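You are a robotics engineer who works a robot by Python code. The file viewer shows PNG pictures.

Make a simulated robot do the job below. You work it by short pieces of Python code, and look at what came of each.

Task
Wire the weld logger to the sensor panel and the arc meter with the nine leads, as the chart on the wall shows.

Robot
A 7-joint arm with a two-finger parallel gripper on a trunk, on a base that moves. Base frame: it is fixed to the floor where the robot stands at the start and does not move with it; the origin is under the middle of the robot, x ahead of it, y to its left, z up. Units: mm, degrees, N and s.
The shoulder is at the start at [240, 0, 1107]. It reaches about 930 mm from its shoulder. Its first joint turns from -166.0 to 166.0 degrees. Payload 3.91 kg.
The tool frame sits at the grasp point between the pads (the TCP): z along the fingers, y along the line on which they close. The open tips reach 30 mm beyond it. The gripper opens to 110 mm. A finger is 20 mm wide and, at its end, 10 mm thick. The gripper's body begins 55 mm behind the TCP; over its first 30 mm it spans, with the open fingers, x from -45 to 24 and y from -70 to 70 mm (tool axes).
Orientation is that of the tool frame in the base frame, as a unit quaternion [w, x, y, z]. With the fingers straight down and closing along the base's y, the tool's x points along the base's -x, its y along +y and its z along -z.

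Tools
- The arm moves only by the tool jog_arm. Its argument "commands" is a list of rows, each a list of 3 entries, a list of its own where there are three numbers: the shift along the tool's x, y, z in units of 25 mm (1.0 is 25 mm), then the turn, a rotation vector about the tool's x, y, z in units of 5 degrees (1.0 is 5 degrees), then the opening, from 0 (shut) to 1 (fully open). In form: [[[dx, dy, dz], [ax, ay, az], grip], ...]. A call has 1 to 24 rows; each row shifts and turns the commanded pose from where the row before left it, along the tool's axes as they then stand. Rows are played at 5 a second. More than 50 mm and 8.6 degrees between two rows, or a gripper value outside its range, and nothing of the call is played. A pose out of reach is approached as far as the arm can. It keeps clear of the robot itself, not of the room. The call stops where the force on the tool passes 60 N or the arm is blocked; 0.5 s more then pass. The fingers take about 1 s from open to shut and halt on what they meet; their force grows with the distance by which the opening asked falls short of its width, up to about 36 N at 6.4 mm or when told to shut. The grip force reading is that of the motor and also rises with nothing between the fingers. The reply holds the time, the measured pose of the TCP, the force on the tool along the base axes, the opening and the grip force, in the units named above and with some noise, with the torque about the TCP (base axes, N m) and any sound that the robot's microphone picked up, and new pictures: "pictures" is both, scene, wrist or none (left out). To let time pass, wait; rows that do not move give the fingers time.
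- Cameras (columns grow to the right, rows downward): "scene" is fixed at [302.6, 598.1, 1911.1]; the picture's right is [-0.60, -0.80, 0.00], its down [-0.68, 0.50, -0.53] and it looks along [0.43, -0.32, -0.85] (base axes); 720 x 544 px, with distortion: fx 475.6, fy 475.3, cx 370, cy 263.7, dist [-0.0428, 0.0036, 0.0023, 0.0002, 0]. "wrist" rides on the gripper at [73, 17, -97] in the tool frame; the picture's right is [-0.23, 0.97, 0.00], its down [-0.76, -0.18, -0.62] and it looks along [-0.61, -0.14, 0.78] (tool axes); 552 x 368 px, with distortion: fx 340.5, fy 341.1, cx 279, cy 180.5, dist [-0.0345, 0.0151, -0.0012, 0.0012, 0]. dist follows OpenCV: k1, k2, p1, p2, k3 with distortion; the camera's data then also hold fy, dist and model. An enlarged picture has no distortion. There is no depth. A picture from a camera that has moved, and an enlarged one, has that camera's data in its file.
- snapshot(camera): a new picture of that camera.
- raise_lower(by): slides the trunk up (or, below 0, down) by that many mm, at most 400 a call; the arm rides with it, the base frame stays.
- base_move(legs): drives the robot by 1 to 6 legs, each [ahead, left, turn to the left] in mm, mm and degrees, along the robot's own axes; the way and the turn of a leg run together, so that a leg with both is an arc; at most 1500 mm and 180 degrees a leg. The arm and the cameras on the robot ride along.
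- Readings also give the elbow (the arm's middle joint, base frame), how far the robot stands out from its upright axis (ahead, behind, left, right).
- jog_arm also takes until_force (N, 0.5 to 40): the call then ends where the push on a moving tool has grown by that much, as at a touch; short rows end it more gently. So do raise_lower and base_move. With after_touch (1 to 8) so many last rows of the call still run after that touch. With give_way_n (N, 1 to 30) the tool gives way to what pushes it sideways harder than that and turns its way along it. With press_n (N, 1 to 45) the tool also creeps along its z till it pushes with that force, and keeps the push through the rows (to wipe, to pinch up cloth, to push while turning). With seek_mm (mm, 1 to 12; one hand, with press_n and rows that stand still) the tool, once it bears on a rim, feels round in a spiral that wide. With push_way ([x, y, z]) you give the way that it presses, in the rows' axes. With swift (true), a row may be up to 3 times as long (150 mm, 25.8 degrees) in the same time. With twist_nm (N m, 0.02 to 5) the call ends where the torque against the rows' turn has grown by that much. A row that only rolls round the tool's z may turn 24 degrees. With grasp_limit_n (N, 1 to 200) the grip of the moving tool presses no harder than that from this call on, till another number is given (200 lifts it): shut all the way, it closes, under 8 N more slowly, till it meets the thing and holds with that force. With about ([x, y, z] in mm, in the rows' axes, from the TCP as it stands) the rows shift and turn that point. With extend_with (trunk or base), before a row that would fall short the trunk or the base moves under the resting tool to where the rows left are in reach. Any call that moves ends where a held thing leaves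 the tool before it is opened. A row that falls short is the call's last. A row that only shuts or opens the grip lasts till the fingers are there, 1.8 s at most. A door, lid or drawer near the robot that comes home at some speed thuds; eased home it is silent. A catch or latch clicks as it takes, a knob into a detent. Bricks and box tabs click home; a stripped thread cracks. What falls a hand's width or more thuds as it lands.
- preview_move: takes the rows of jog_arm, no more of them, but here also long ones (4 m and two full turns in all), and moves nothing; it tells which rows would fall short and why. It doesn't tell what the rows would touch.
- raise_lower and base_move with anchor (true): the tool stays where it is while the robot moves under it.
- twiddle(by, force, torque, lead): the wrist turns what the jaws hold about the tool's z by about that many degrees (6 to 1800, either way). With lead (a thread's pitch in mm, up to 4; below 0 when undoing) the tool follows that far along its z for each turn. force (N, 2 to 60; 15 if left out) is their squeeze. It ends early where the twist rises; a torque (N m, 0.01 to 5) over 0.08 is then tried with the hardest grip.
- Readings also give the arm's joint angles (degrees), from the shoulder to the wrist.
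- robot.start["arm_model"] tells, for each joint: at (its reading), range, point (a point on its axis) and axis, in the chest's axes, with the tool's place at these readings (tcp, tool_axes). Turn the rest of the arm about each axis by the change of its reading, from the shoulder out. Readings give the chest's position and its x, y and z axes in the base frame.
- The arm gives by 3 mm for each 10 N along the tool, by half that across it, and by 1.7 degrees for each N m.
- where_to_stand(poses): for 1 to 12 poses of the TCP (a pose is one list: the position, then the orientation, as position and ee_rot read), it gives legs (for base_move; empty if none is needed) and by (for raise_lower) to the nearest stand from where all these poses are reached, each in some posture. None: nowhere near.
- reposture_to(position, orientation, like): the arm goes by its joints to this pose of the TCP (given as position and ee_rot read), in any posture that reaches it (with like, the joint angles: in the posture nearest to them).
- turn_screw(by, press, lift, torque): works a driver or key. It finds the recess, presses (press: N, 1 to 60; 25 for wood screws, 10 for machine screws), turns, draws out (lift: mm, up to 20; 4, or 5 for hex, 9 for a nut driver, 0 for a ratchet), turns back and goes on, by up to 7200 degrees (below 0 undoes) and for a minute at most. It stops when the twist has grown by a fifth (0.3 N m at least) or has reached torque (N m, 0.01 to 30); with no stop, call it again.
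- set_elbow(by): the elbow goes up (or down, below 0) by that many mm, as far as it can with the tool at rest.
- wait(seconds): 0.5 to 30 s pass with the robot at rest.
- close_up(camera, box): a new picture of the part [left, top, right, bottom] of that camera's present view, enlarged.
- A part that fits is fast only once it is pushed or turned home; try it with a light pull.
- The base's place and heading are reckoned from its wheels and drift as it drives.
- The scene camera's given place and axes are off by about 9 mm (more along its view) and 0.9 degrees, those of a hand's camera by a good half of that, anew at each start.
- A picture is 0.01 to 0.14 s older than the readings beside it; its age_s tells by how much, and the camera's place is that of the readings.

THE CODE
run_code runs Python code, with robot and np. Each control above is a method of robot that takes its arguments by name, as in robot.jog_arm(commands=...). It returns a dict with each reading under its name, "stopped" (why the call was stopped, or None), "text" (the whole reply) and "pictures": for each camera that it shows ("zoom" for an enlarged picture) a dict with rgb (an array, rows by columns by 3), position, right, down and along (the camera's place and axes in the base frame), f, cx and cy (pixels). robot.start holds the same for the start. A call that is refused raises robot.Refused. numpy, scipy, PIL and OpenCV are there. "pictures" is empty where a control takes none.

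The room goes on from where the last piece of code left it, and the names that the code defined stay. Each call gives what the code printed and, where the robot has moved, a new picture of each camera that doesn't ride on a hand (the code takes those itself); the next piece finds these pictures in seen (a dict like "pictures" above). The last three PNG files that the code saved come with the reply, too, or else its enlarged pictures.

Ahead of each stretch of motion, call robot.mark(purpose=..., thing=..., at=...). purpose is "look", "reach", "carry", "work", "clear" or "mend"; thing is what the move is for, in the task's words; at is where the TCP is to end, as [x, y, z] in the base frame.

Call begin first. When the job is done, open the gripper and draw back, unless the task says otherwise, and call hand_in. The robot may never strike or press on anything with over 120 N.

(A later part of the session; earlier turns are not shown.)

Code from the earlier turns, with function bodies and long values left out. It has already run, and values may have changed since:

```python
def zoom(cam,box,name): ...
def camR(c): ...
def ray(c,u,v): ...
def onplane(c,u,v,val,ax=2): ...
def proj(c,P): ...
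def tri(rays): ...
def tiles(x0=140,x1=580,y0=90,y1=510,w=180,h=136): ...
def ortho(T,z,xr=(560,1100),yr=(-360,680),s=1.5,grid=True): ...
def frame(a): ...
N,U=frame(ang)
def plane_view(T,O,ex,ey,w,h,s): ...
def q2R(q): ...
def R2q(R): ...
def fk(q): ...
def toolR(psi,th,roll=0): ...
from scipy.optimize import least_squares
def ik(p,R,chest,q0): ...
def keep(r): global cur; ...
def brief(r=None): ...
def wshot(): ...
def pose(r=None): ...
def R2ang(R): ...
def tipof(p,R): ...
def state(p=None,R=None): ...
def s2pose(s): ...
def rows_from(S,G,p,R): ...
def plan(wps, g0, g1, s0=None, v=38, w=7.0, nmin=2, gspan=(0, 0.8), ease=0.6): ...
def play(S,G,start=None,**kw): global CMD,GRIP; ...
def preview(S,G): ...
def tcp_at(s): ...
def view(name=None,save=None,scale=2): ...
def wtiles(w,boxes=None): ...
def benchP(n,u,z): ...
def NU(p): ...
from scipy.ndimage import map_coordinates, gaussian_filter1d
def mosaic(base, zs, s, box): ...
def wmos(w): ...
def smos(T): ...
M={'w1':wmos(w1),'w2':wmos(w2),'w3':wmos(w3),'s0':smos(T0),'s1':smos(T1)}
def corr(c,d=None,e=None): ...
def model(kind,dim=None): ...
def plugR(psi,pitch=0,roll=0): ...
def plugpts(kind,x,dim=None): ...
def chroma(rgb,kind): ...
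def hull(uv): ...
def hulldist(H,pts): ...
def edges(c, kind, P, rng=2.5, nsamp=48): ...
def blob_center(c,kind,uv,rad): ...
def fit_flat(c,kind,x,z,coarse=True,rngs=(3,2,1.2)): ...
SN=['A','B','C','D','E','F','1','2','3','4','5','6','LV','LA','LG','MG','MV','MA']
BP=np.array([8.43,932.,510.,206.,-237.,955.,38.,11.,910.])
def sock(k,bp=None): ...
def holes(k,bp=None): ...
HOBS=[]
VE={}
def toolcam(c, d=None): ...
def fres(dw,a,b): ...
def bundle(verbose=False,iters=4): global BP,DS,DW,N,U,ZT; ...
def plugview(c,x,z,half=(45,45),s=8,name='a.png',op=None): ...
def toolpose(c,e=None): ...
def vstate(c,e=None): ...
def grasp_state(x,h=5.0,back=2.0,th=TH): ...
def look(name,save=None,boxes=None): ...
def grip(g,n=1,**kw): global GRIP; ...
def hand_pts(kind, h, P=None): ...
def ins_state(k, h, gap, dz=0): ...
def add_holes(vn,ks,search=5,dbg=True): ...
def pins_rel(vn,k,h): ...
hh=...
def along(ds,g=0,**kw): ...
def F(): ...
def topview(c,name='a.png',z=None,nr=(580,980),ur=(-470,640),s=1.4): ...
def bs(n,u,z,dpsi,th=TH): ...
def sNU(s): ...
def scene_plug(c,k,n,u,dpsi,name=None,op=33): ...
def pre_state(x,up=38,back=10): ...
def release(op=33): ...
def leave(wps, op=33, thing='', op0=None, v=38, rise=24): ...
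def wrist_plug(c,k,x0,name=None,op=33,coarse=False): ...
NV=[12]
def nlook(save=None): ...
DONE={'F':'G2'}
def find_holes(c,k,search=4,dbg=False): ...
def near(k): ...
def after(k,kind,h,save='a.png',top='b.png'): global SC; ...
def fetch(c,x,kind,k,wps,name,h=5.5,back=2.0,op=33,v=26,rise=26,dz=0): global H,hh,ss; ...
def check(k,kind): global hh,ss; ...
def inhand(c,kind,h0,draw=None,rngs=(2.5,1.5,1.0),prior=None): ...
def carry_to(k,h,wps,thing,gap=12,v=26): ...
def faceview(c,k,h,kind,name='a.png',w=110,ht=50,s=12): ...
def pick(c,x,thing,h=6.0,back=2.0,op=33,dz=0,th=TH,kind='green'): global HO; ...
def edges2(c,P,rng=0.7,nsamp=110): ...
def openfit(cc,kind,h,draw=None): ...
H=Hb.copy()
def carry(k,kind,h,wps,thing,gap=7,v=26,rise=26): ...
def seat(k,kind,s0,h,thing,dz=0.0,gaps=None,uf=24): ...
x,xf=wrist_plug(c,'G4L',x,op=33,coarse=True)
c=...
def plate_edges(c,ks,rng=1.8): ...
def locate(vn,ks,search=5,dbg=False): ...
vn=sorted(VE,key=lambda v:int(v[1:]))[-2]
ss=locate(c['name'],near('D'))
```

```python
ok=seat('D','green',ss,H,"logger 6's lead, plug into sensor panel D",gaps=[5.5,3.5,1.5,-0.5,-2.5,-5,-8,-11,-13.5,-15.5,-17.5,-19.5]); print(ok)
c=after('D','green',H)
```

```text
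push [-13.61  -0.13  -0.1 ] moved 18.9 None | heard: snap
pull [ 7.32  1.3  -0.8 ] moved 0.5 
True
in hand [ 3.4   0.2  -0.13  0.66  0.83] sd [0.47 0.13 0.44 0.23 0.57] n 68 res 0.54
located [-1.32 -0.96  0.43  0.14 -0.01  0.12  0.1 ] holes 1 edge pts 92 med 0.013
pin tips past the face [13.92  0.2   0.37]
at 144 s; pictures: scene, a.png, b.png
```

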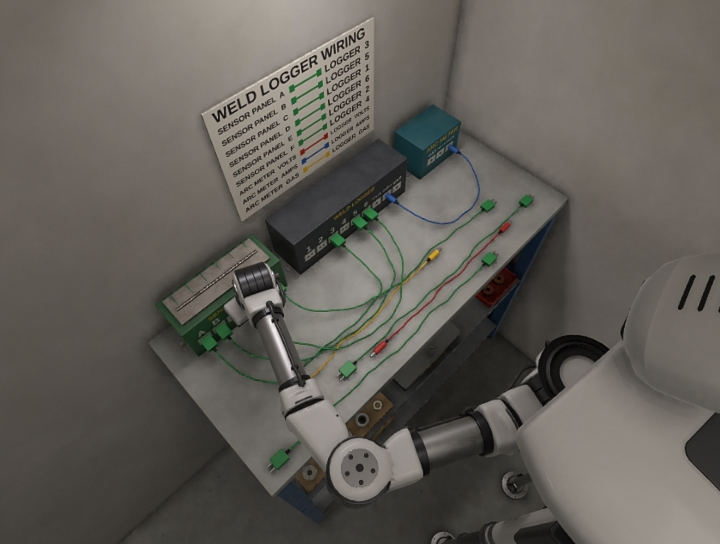

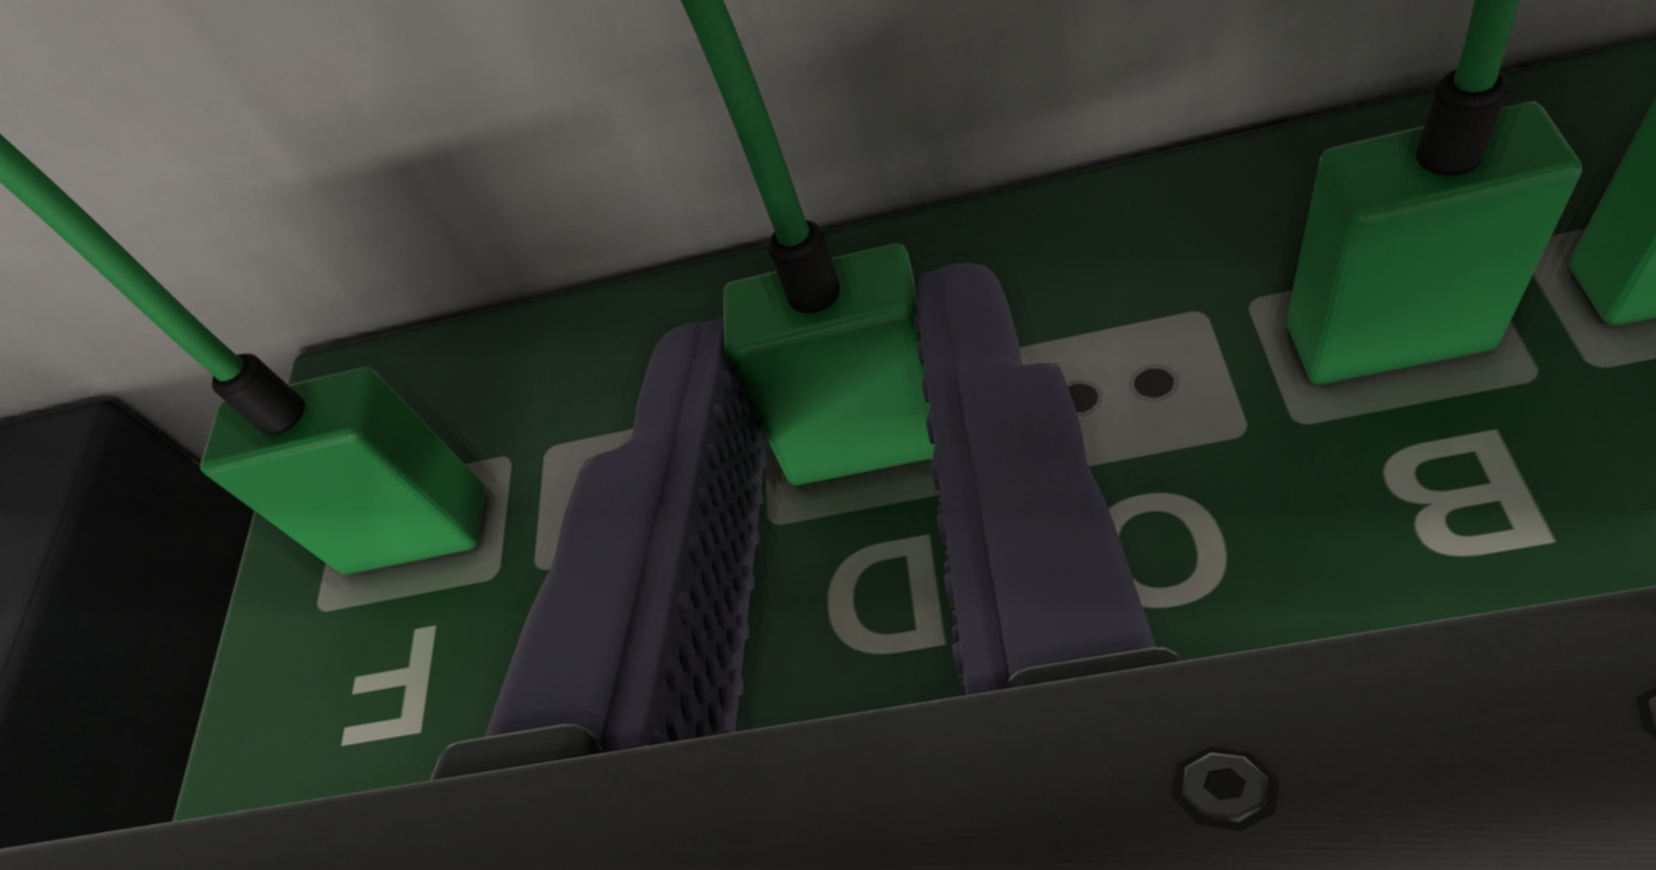

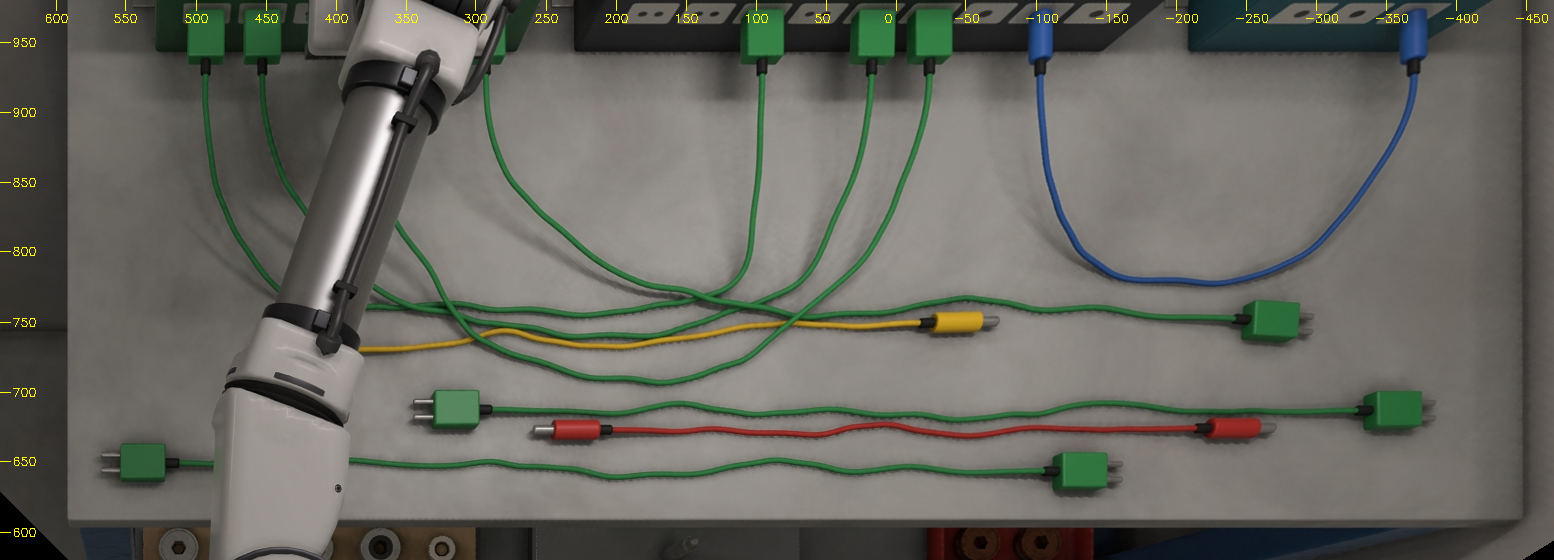

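```python
DONE['D']='G4'
p=benchP(727,426,0); x=np.array([p[0],p[1],BP[0]+93])
leave([bs(815,395,985,55),pre_state(x)],op0=30,op=25,thing='yellow lead, plug for logger GAS',v=40); brief()
c=nlook('a.png'); x,xf=wrist_plug(c,'YL',x,name='b.png',op=25,coarse=True)
g=grasp_state(x)
S,G=plan([g,bs(690,415,960,92),bs(570,355,1085,80),bs(680,150,1090,48),bs(850,-80,1020,8)],0,0,v=60,w=12); print(len(S),preview(S,G))
```

```text
[[924.0, 383.0, 959.0, -0.0], [922.0, 383.0, 975.0, -0.0], [906.0, 384.0, 980.0, 4.0], [893.0, 385.0, 982.0, 11.0], [881.0, 386.0, 983.0, 18.0], [870.0, 387.0, 984.0, 24.0], [859.0, 389.0, 984.0, 31.0], [848.0, 390.0, 985.0, 37.0], [836.0, 392.0, 985.0, 44.0], [824.0, 394.0, 985.0, 51.0], [810.0, 396.0, 985.0, 57.0], [796.0, 399.0, 982.0, 64.0], [781.0, 402.0, 976.0, 71.0], [766.0, 405.0, 968.0, 77.0], [750.0, 409.0, 958.0, 84.0], [734.0, 412.0, 948.0, 90.0], [728.0, 414.0, 944.0, 93.0]]
{'t': 149.2, 'stopped': None, 'position': [647.0, 519.0, 970.9], 'contact_force': [0.0, 0.0, 0.2], 'torque': [0.0, 0.03, 0.02], 'opening': 26.0, 'grasp_force': 0.0, 'joint angles': [-94.5, 106.0, 91.2, 116.6, -87.8, -93.1, -124.4], 'elbow': [317.1, 547.4, 1205.0]}
YL flat [727.79 426.03] 94.0 43 0.11 | free [727.96 427.33   4.99] 94.5868941906332 [3.91]
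15 every row is in reach
at 149 s; pictures: scene, a.png, b.png
```

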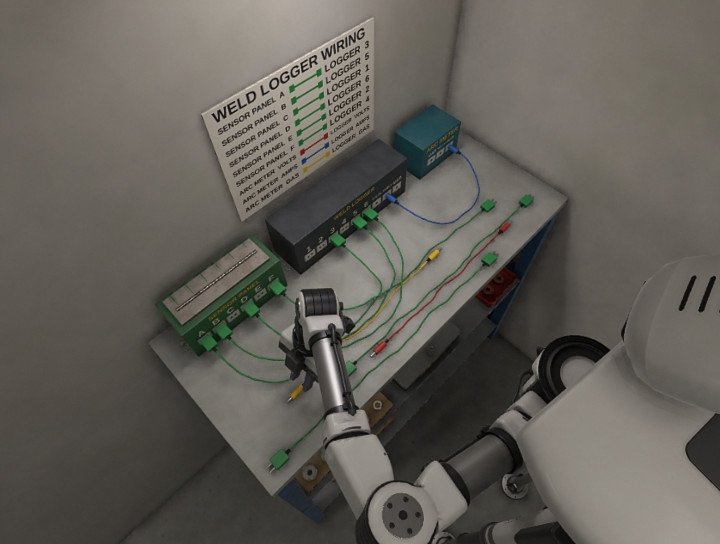

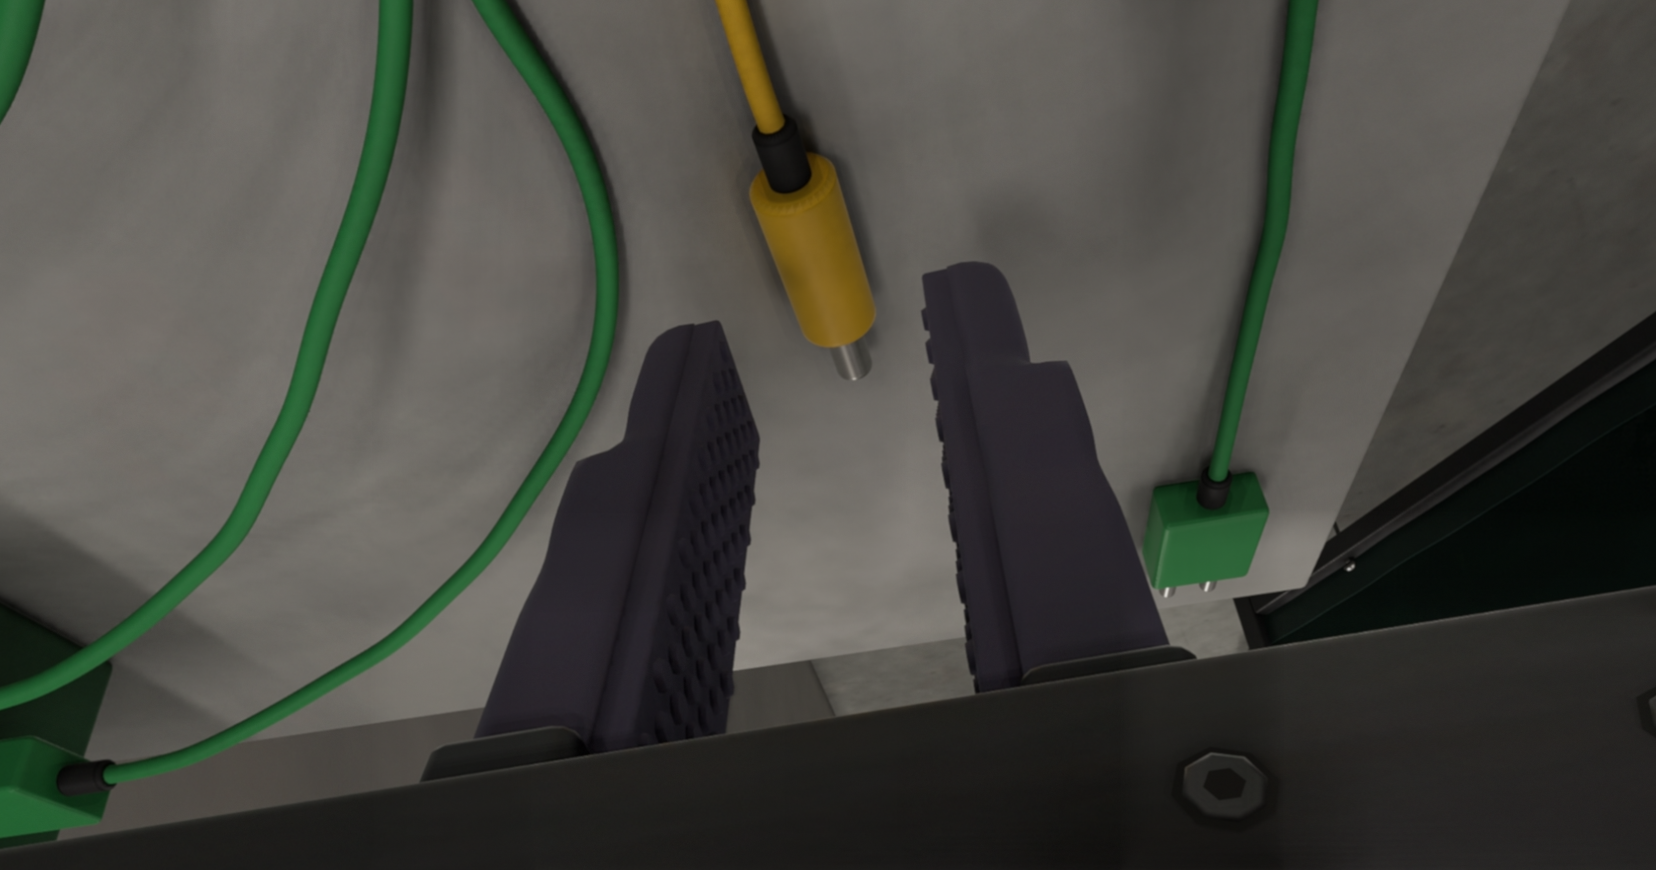

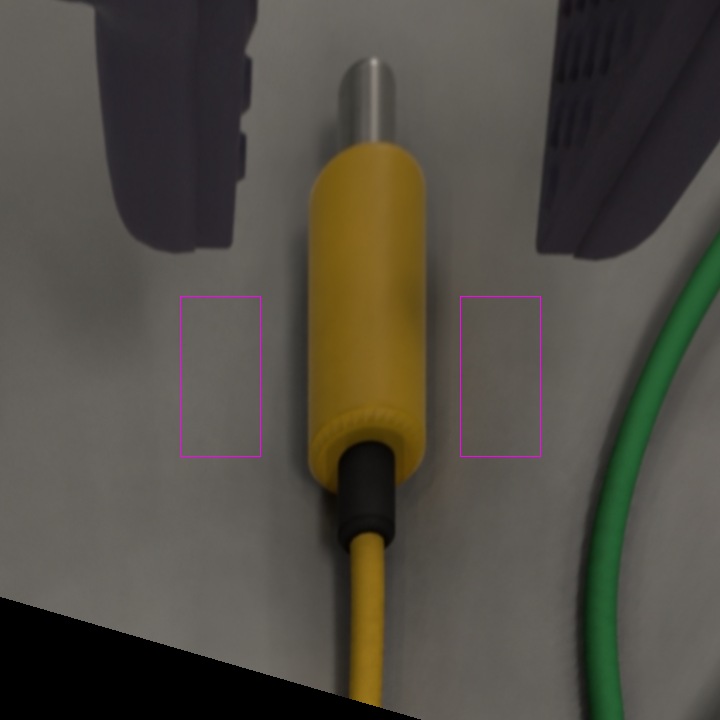

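```python
def round_H(kind):
    c=nlook(); h=inhand(c,kind,[HO[0],0.3,HO[2],0.2,0],prior=(3,0.5,3,0.4,0.05))
    return c,np.array([(HO[0]+h[0]+0.8)/2,0.35,(HO[2]+h[2]-0.8)/2,0,0])
ok=pick(c,x,'yellow lead, plug for logger GAS',h=5.0,op=25,kind='yellow')
c,Hb=round_H('yellow'); H=Hb.copy(); print(Hb); cgrip=c
s0=state(); up=s0.copy(); up[2]+=32
top=bs(570,358,1085,80)
robot.mark(purpose='carry',thing='yellow lead, drawn out from under the green slack on the way to logger GAS',at=tcp_at(top))
S,G=plan([up,bs(675,408,985,90),top],0,0,v=24); play(S,G); brief()
SC=smos(tiles()); topview(SC,'b.png'); c=nlook('a.png')
```

```text
down [-0.02 -0.71 -0.1 ] None
open [ 2.57  0.6   0.89 -0.21  0.  ] 99 0.66 [728.16 423.91 906.08  94.09  19.95   0.18]
opening 11.7 [0.02 0.1  0.2 ]
in hand [1.69 0.45 2.56 0.59 0.  ] sd [0.35 0.11 0.35 0.27 0.05] n 32 res 0.39
[2.53 0.35 1.32 0.   0.  ]
{'t': 154.6, 'stopped': None, 'position': [502.2, 439.7, 1110.1], 'contact_force': [-0.6, -0.4, -0.5], 'torque': [0.03, 0.03, 0.0], 'opening': 11.7, 'grasp_force': 36.0, 'joint angles': [-116.8, 105.9, 55.3, 138.4, -108.2, -108.6, -114.8], 'elbow': [182.6, 514.3, 1227.0]}
at 155 s; pictures: scene, b.png, a.png
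```

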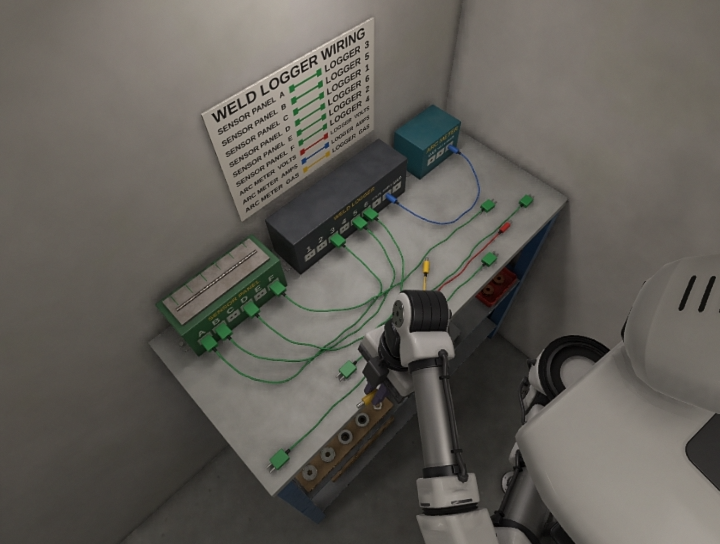

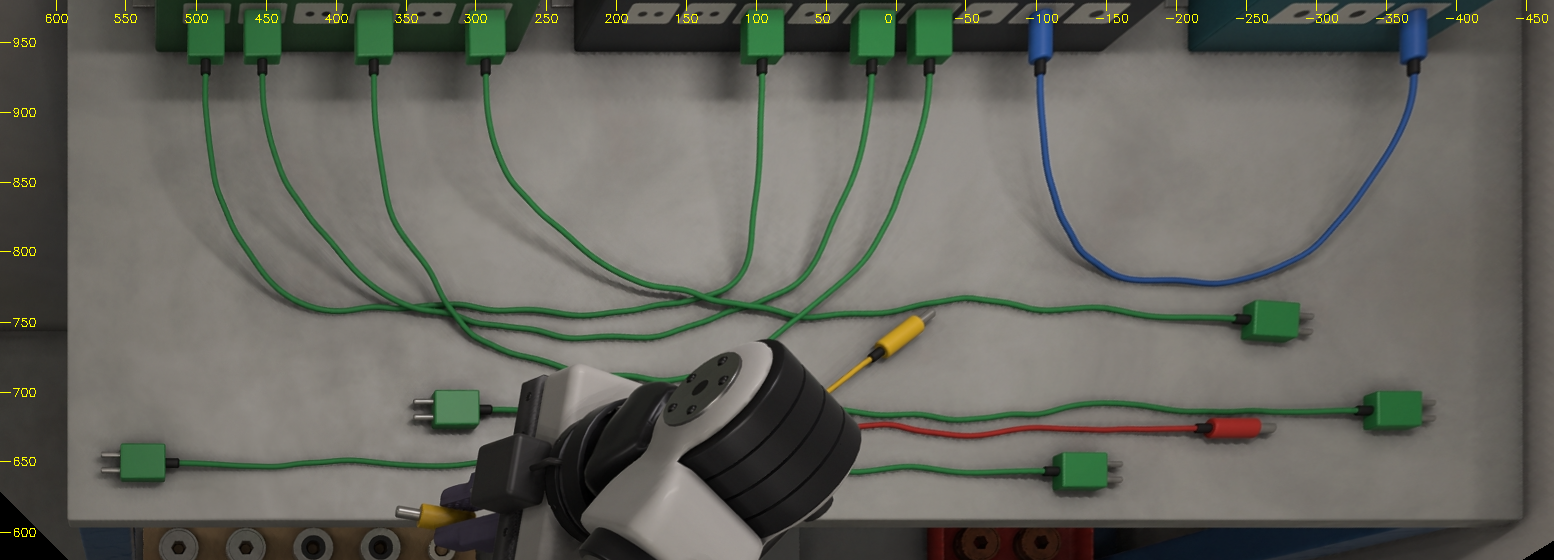

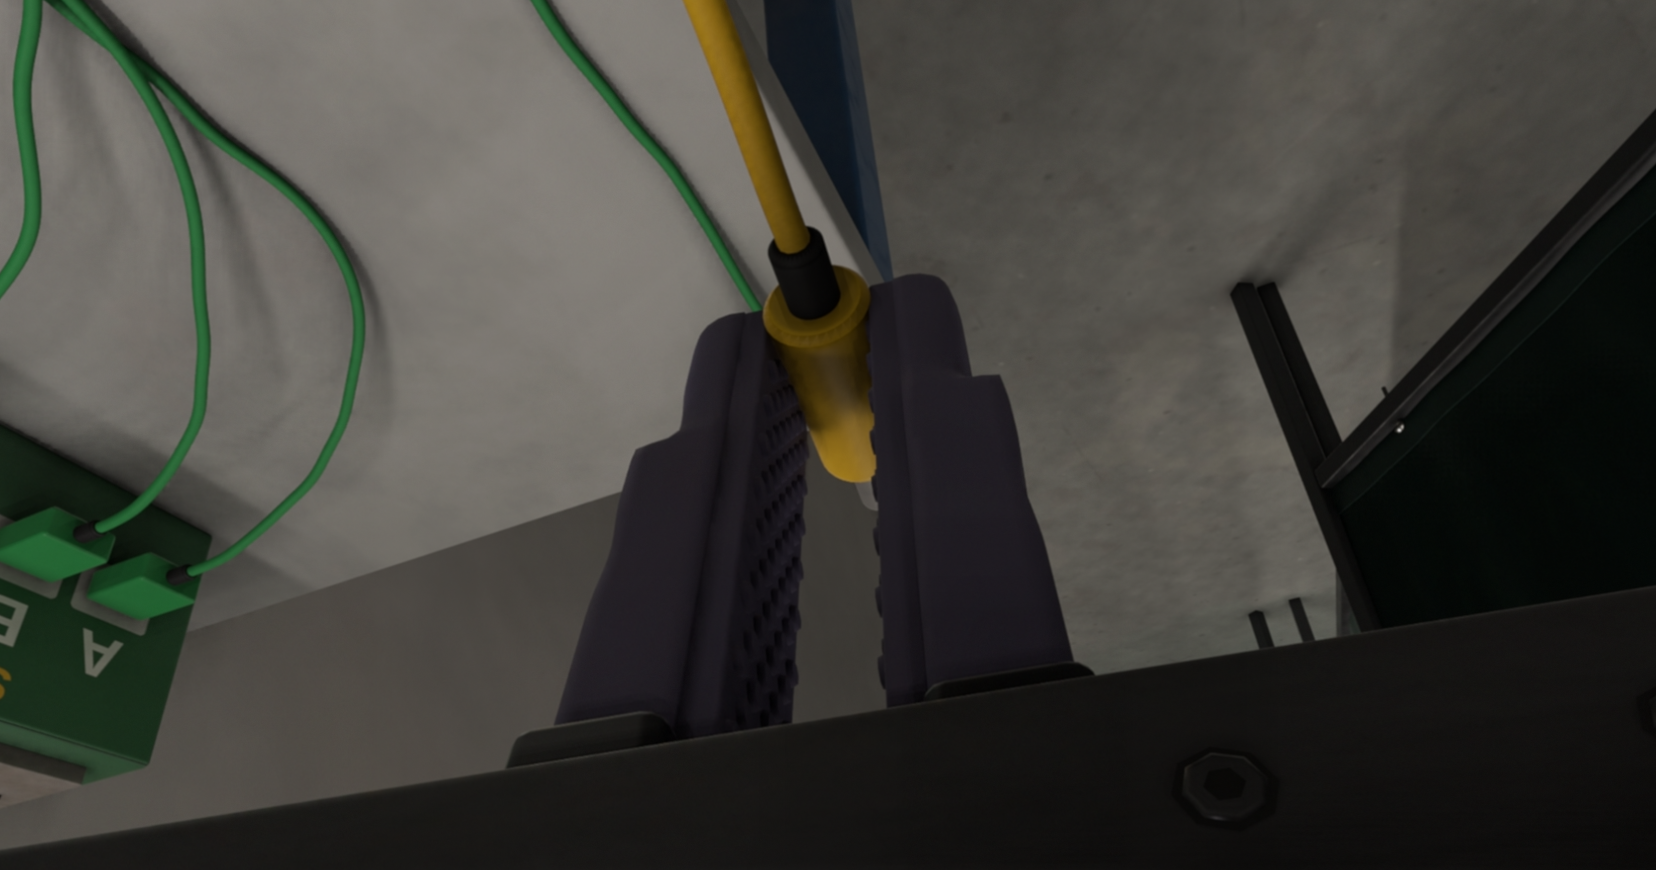

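```python
uLG=NU(sock('LG'))[1]
carry('LG','yellow',Hb,[bs(765,265,1070,68),bs(860,70,1040,45),bs(882,-90,995,8)],'yellow lead, plug to logger GAS',v=36,rise=0)
c=check('LG','yellow'); print(pins_rel(c['name'],'LG',Hb)); inhand(c,'yellow',Hb,prior=(3,0.5,3,0.4,0.05)); inhand(cgrip,'yellow',Hb)
SC=smos(tiles()); topview(SC,'b.png');
```

```text
[[584.0, 357.0, 1082.0, 80.0], [617.0, 348.0, 1081.0, 78.0], [650.0, 336.0, 1080.0, 77.0], [681.0, 321.0, 1078.0, 75.0], [711.0, 304.0, 1075.0, 73.0], [740.0, 284.0, 1073.0, 71.0], [767.0, 263.0, 1070.0, 68.0], [790.0, 237.0, 1066.0, 65.0], [809.0, 208.0, 1062.0, 62.0], [824.0, 177.0, 1058.0, 58.0], [837.0, 145.0, 1053.0, 55.0], [848.0, 113.0, 1048.0, 51.0], [858.0, 80.0, 1042.0, 46.0], [865.0, 46.0, 1035.0, 41.0], [869.0, 13.0, 1030.0, 34.0], [871.0, -17.0, 1023.0, 27.0], [873.0, -45.0, 1016.0, 21.0], [877.0, -70.0, 1007.0, 14.0], [883.0, -93.0, 992.0, 7.0], [892.0, -108.0, 963.0, 2.0], [895.0, -112.0, 950.0, 0.0], [900.0, -112.0, 949.0, 0.0], [904.0, -112.0, 949.0, 0.0]]
{'t': 159.5, 'stopped': None, 'position': [899.5, 35.5, 983.5], 'contact_force': [0.4, -0.2, -0.1], 'torque': [-0.02, -0.01, 0.0], 'opening': 11.7, 'grasp_force': 35.9, 'joint angles': [-27.7, 102.0, 91.8, 91.8, -82.5, -82.0, -74.9], 'elbow': [635.9, 333.6, 1180.0]}
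in hand [2.32 0.37 1.9  0.91 0.99] sd [0.76 0.13 0.7  0.4  1.07] n 32 res 0.3
located [ 1.42 -0.14  0.14  0.07  0.09  0.08  0.12] holes 3 edge pts 172 med 0.02
pins [-8.93 -2.84  7.05] [ 902.69 -115.17  955.06   -0.13   20.3    -0.14]
[-8.71 -3.33  5.96]
in hand [1.37 0.57 2.81 0.88 0.  ] sd [0.33 0.11 0.35 0.27 0.05] n 32 res 0.31
in hand [2.27 0.35 2.01 0.64 0.75] sd [0.72 0.13 0.67 0.32 0.99] n 33 res 0.34
at 160 s; pictures: scene, a.png, b.png
```

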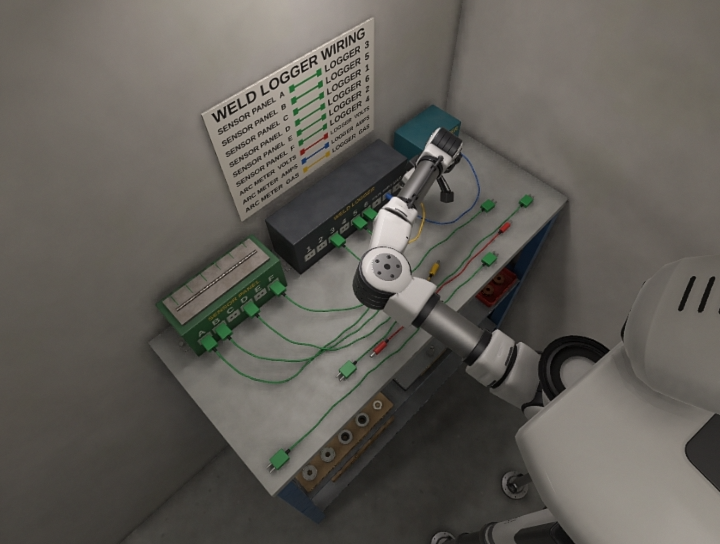

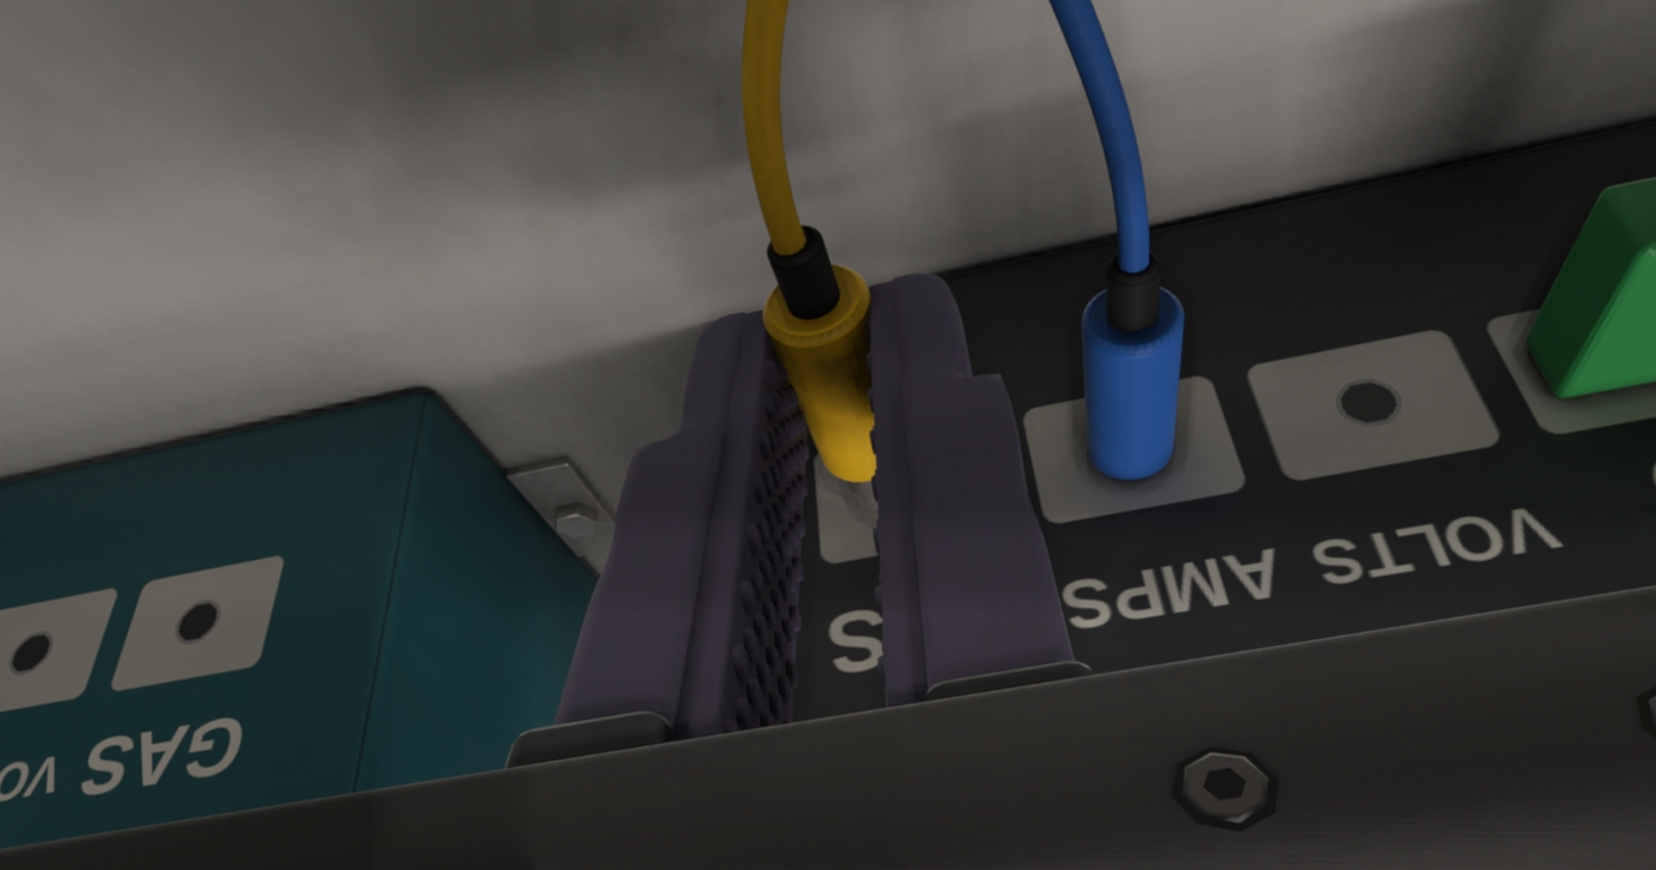

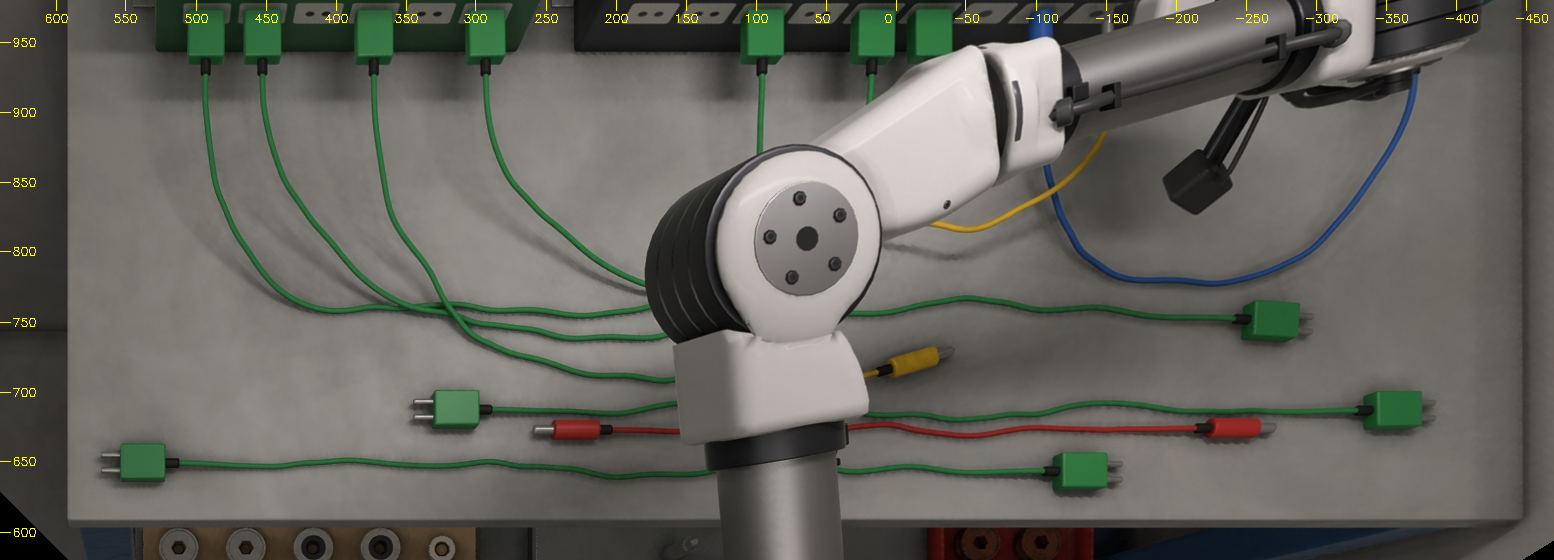

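```python
Hb=np.array([2.6,0.45,1.5,0,0]); H=Hb.copy()
def close_in(k,h,s0,gap=3.5,thing=''):
    t=ins_state(k,h,gap); m=ins_state(k,h,gap+1.5); m=s0+(m-s0)*0.75
    robot.mark(purpose='carry',thing=thing,at=tcp_at(t)); play(np.array([m,ins_state(k,h,gap+1),t]),np.zeros(3),start=s0); brief()
close_in('LG',Hb,ss,thing='yellow lead, plug to logger GAS')
c=check('LG','yellow'); print(pins_rel(c['name'],'LG',Hb)); faceview(c,'LG',Hb,'yellow','c.png')
```

```text
{'t': 160.4, 'stopped': None, 'position': [903.3, 39.4, 977.4], 'contact_force': [0.1, -0.8, -0.3], 'torque': [-0.01, 0.03, 0.02], 'opening': 11.7, 'grasp_force': 36.4, 'joint angles': [-27.9, 101.4, 92.2, 91.1, -81.9, -81.5, -74.2], 'elbow': [636.1, 335.0, 1174.2]}
in hand [2.04 0.45 2.16 0.88 0.88] sd [0.74 0.13 0.69 0.39 1.06] n 32 res 0.28
located [ 0.82  0.85  0.74  0.03 -0.08  0.1   0.12] holes 2 edge pts 148 med 0.018
pins [-4.01  0.07  1.66] [ 907.89 -112.34  949.47   -0.11   20.26   -0.13]
[-3.44 -0.39  0.53]
at 160 s; pictures: scene, a.png, c.png
```

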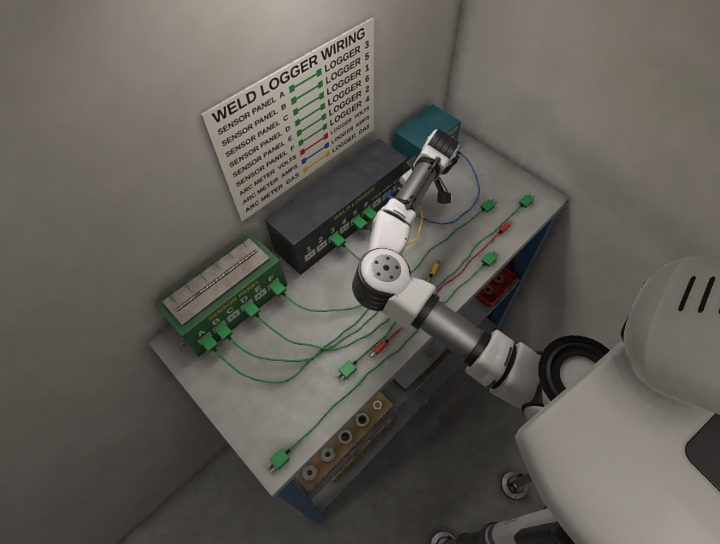

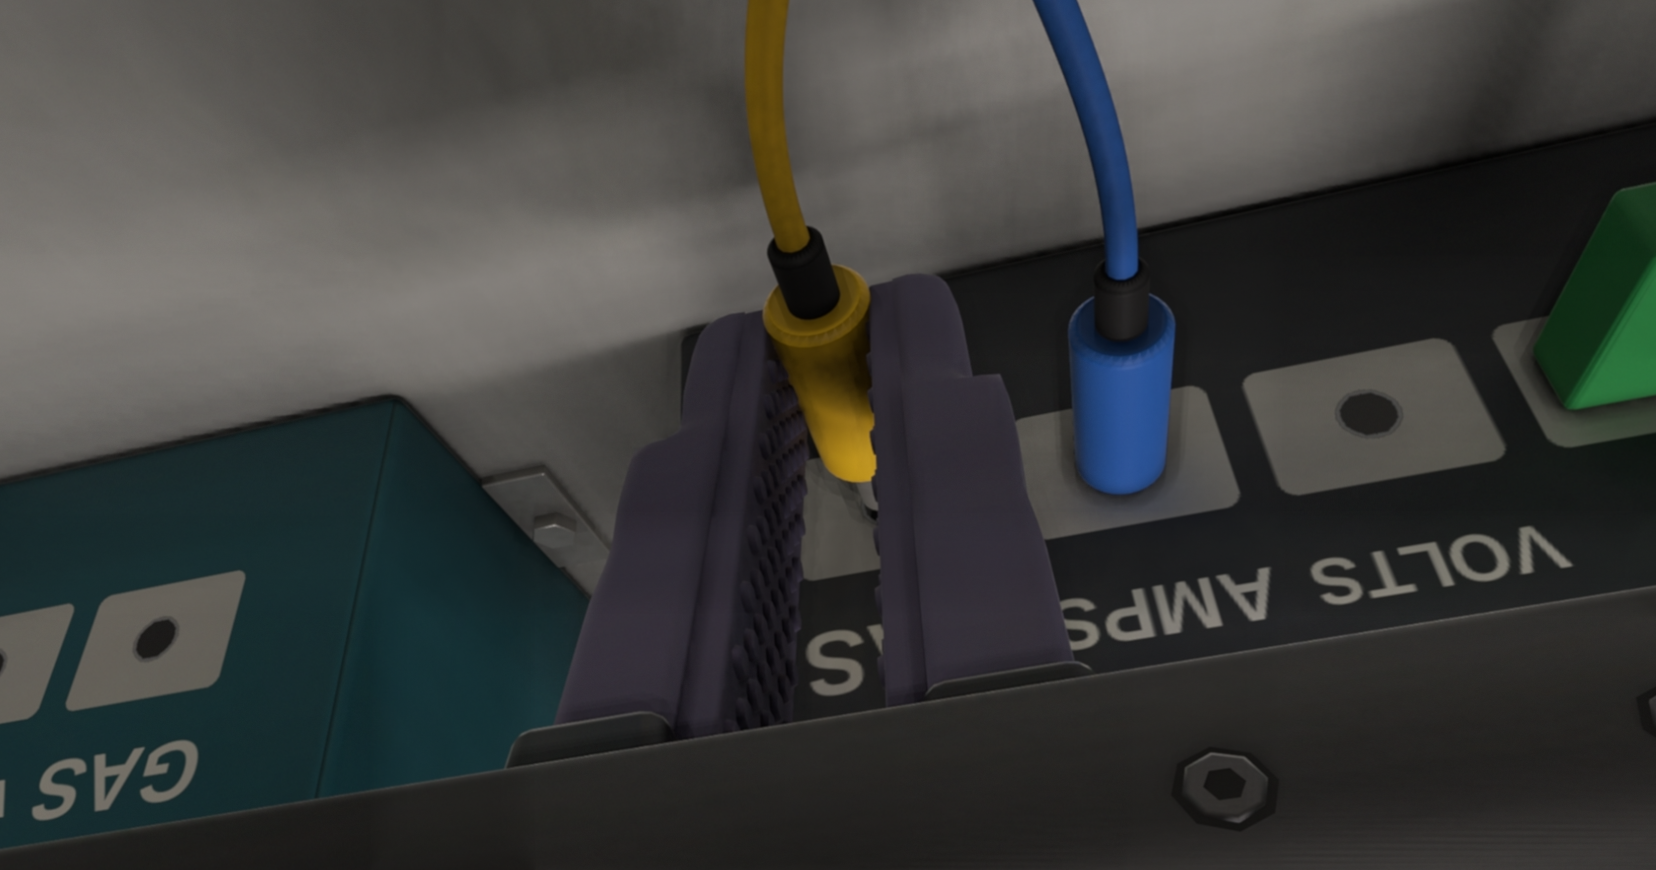

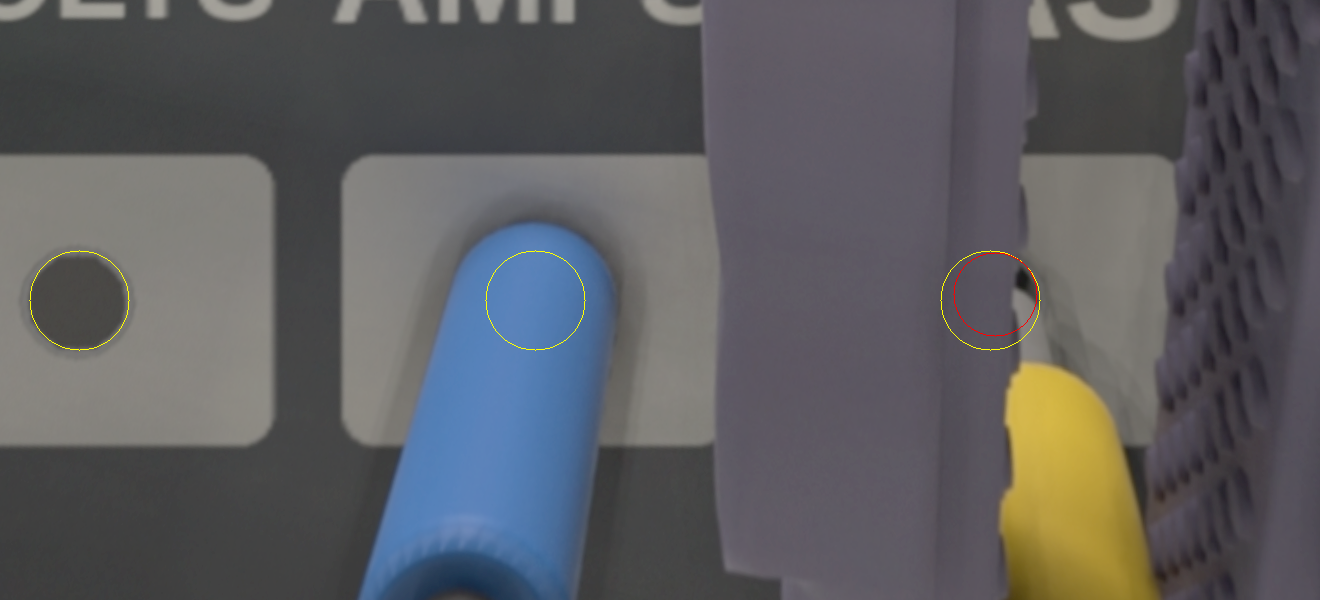

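```python
ok=seat('LG','yellow',ss,Hb,'yellow lead, plug into logger GAS',dz=0.1,gaps=[2,0,-2,-5,-8,-11,-13.5,-15.5,-17.5,-19.5]); print(ok)
c=after('LG','yellow',Hb); print(pins_rel(c['name'],'LG',Hb))
```

```text
push [-14.08   2.49   2.4 ] moved 16.8 None | heard: snap
pull [ 6.4  -2.91 -0.6 ] moved -0.7 
True
in hand [1.94 0.41 2.14 0.88 1.01] sd [0.79 0.14 0.73 0.38 1.09] n 34 res 0.33
located [-0.81  0.59  1.77  0.07 -0.05  0.04  0.11] holes 2 edge pts 112 med 0.016
pin tips past the face [13.14  0.5   1.44]
[13.81  0.08  0.27]
at 164 s; pictures: scene, a.png, b.png
```

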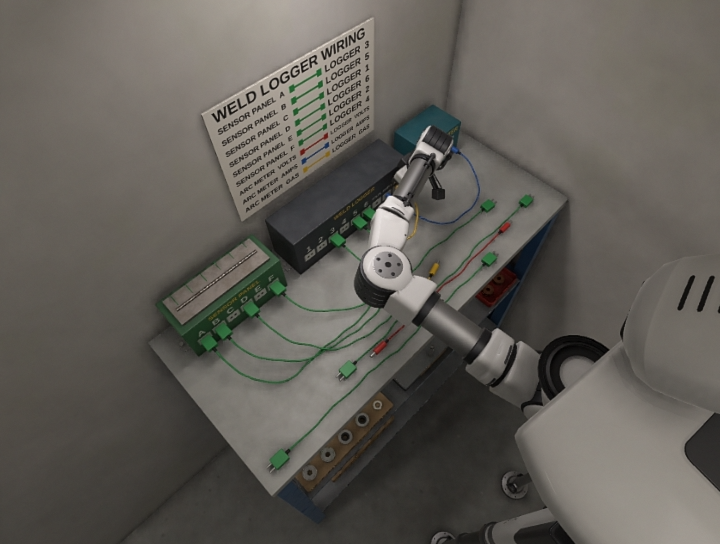

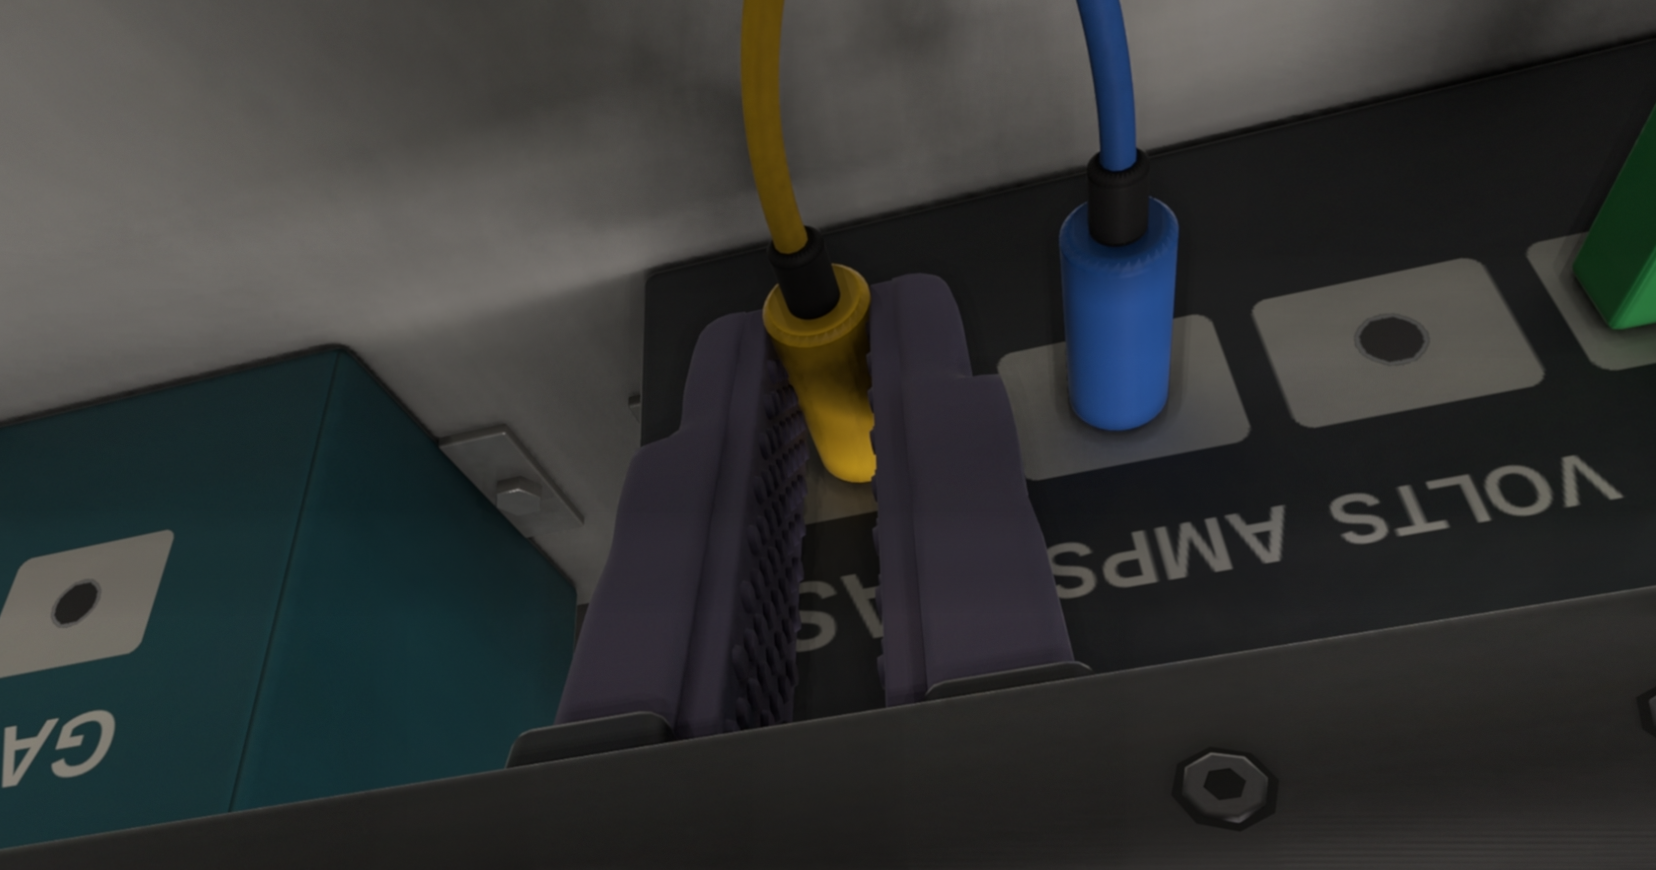

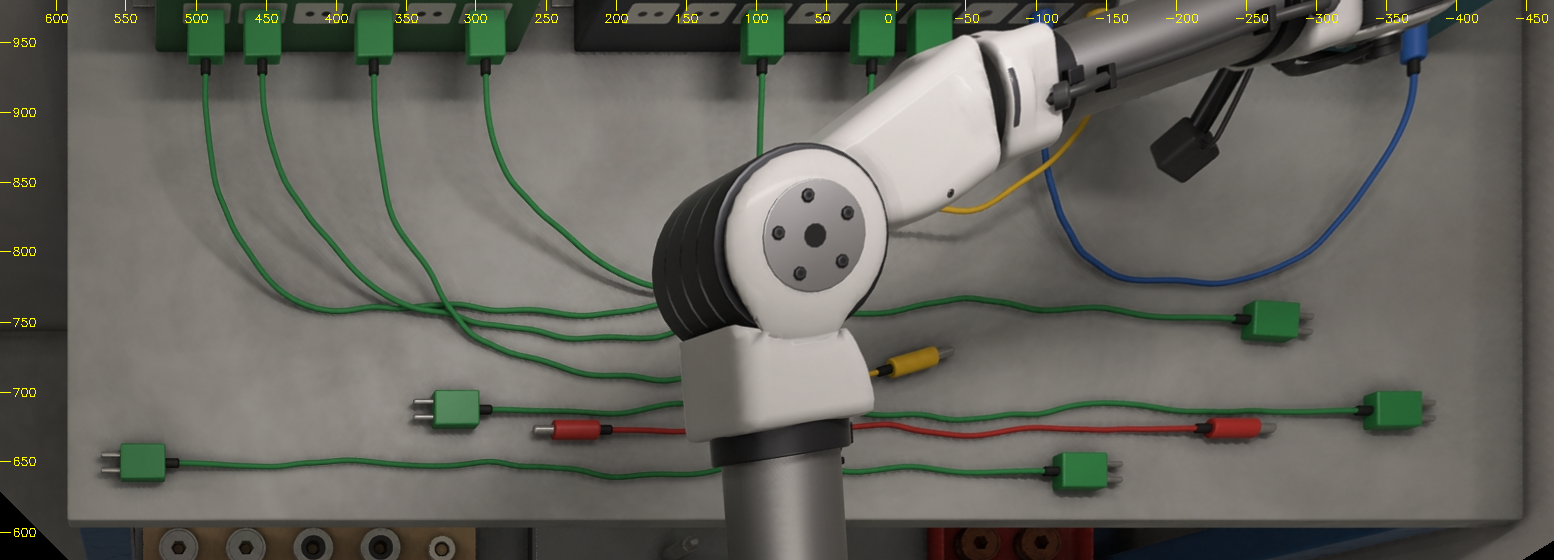

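```python
DONE['LG']='Y'
x=scene_plug(SC,'YR',721,-10,-73)
wps=[bs(800,-40,990,-45),pre_state(x)]
S,G=plan(wps+[grasp_state(x)],0.3,0.3,v=42); print(preview(S,G))
leave(wps,op0=22,op=25,thing='yellow lead, plug for arc meter GAS',v=40); brief()
c=nlook('a.png'); x,xf=wrist_plug(c,'YR',x,name='b.png',op=25,coarse=True)
```

```text
YR n,u [720.8   -9.92] heading -73.6 44 0.3
every row is in reach
[[923.0, -112.0, 957.0, -0.0], [921.0, -112.0, 973.0, -0.0], [903.0, -103.0, 981.0, -5.0], [885.0, -92.0, 985.0, -11.0], [868.0, -82.0, 987.0, -18.0], [852.0, -71.0, 988.0, -25.0], [835.0, -61.0, 989.0, -31.0], [819.0, -51.0, 990.0, -38.0], [801.0, -41.0, 990.0, -45.0], [783.0, -31.0, 987.0, -51.0], [764.0, -21.0, 978.0, -58.0], [745.0, -11.0, 965.0, -64.0], [725.0, -2.0, 950.0, -71.0], [717.0, 2.0, 944.0, -74.0]]
{'t': 168.0, 'stopped': None, 'position': [701.5, 130.0, 973.9], 'contact_force': [0.3, -0.1, -0.1], 'torque': [0.0, -0.03, 0.01], 'opening': 24.9, 'grasp_force': 0.0, 'joint angles': [-64.0, 90.5, 80.3, 130.3, -96.1, -76.9, -3.3], 'elbow': [499.0, 507.3, 1121.5]}
YR flat [719.53  -7.27] -74.1 43 0.22 | free [720.07 -10.77   2.34] -73.47781363773994 [5.01]
at 168 s; pictures: scene, a.png, b.png
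```

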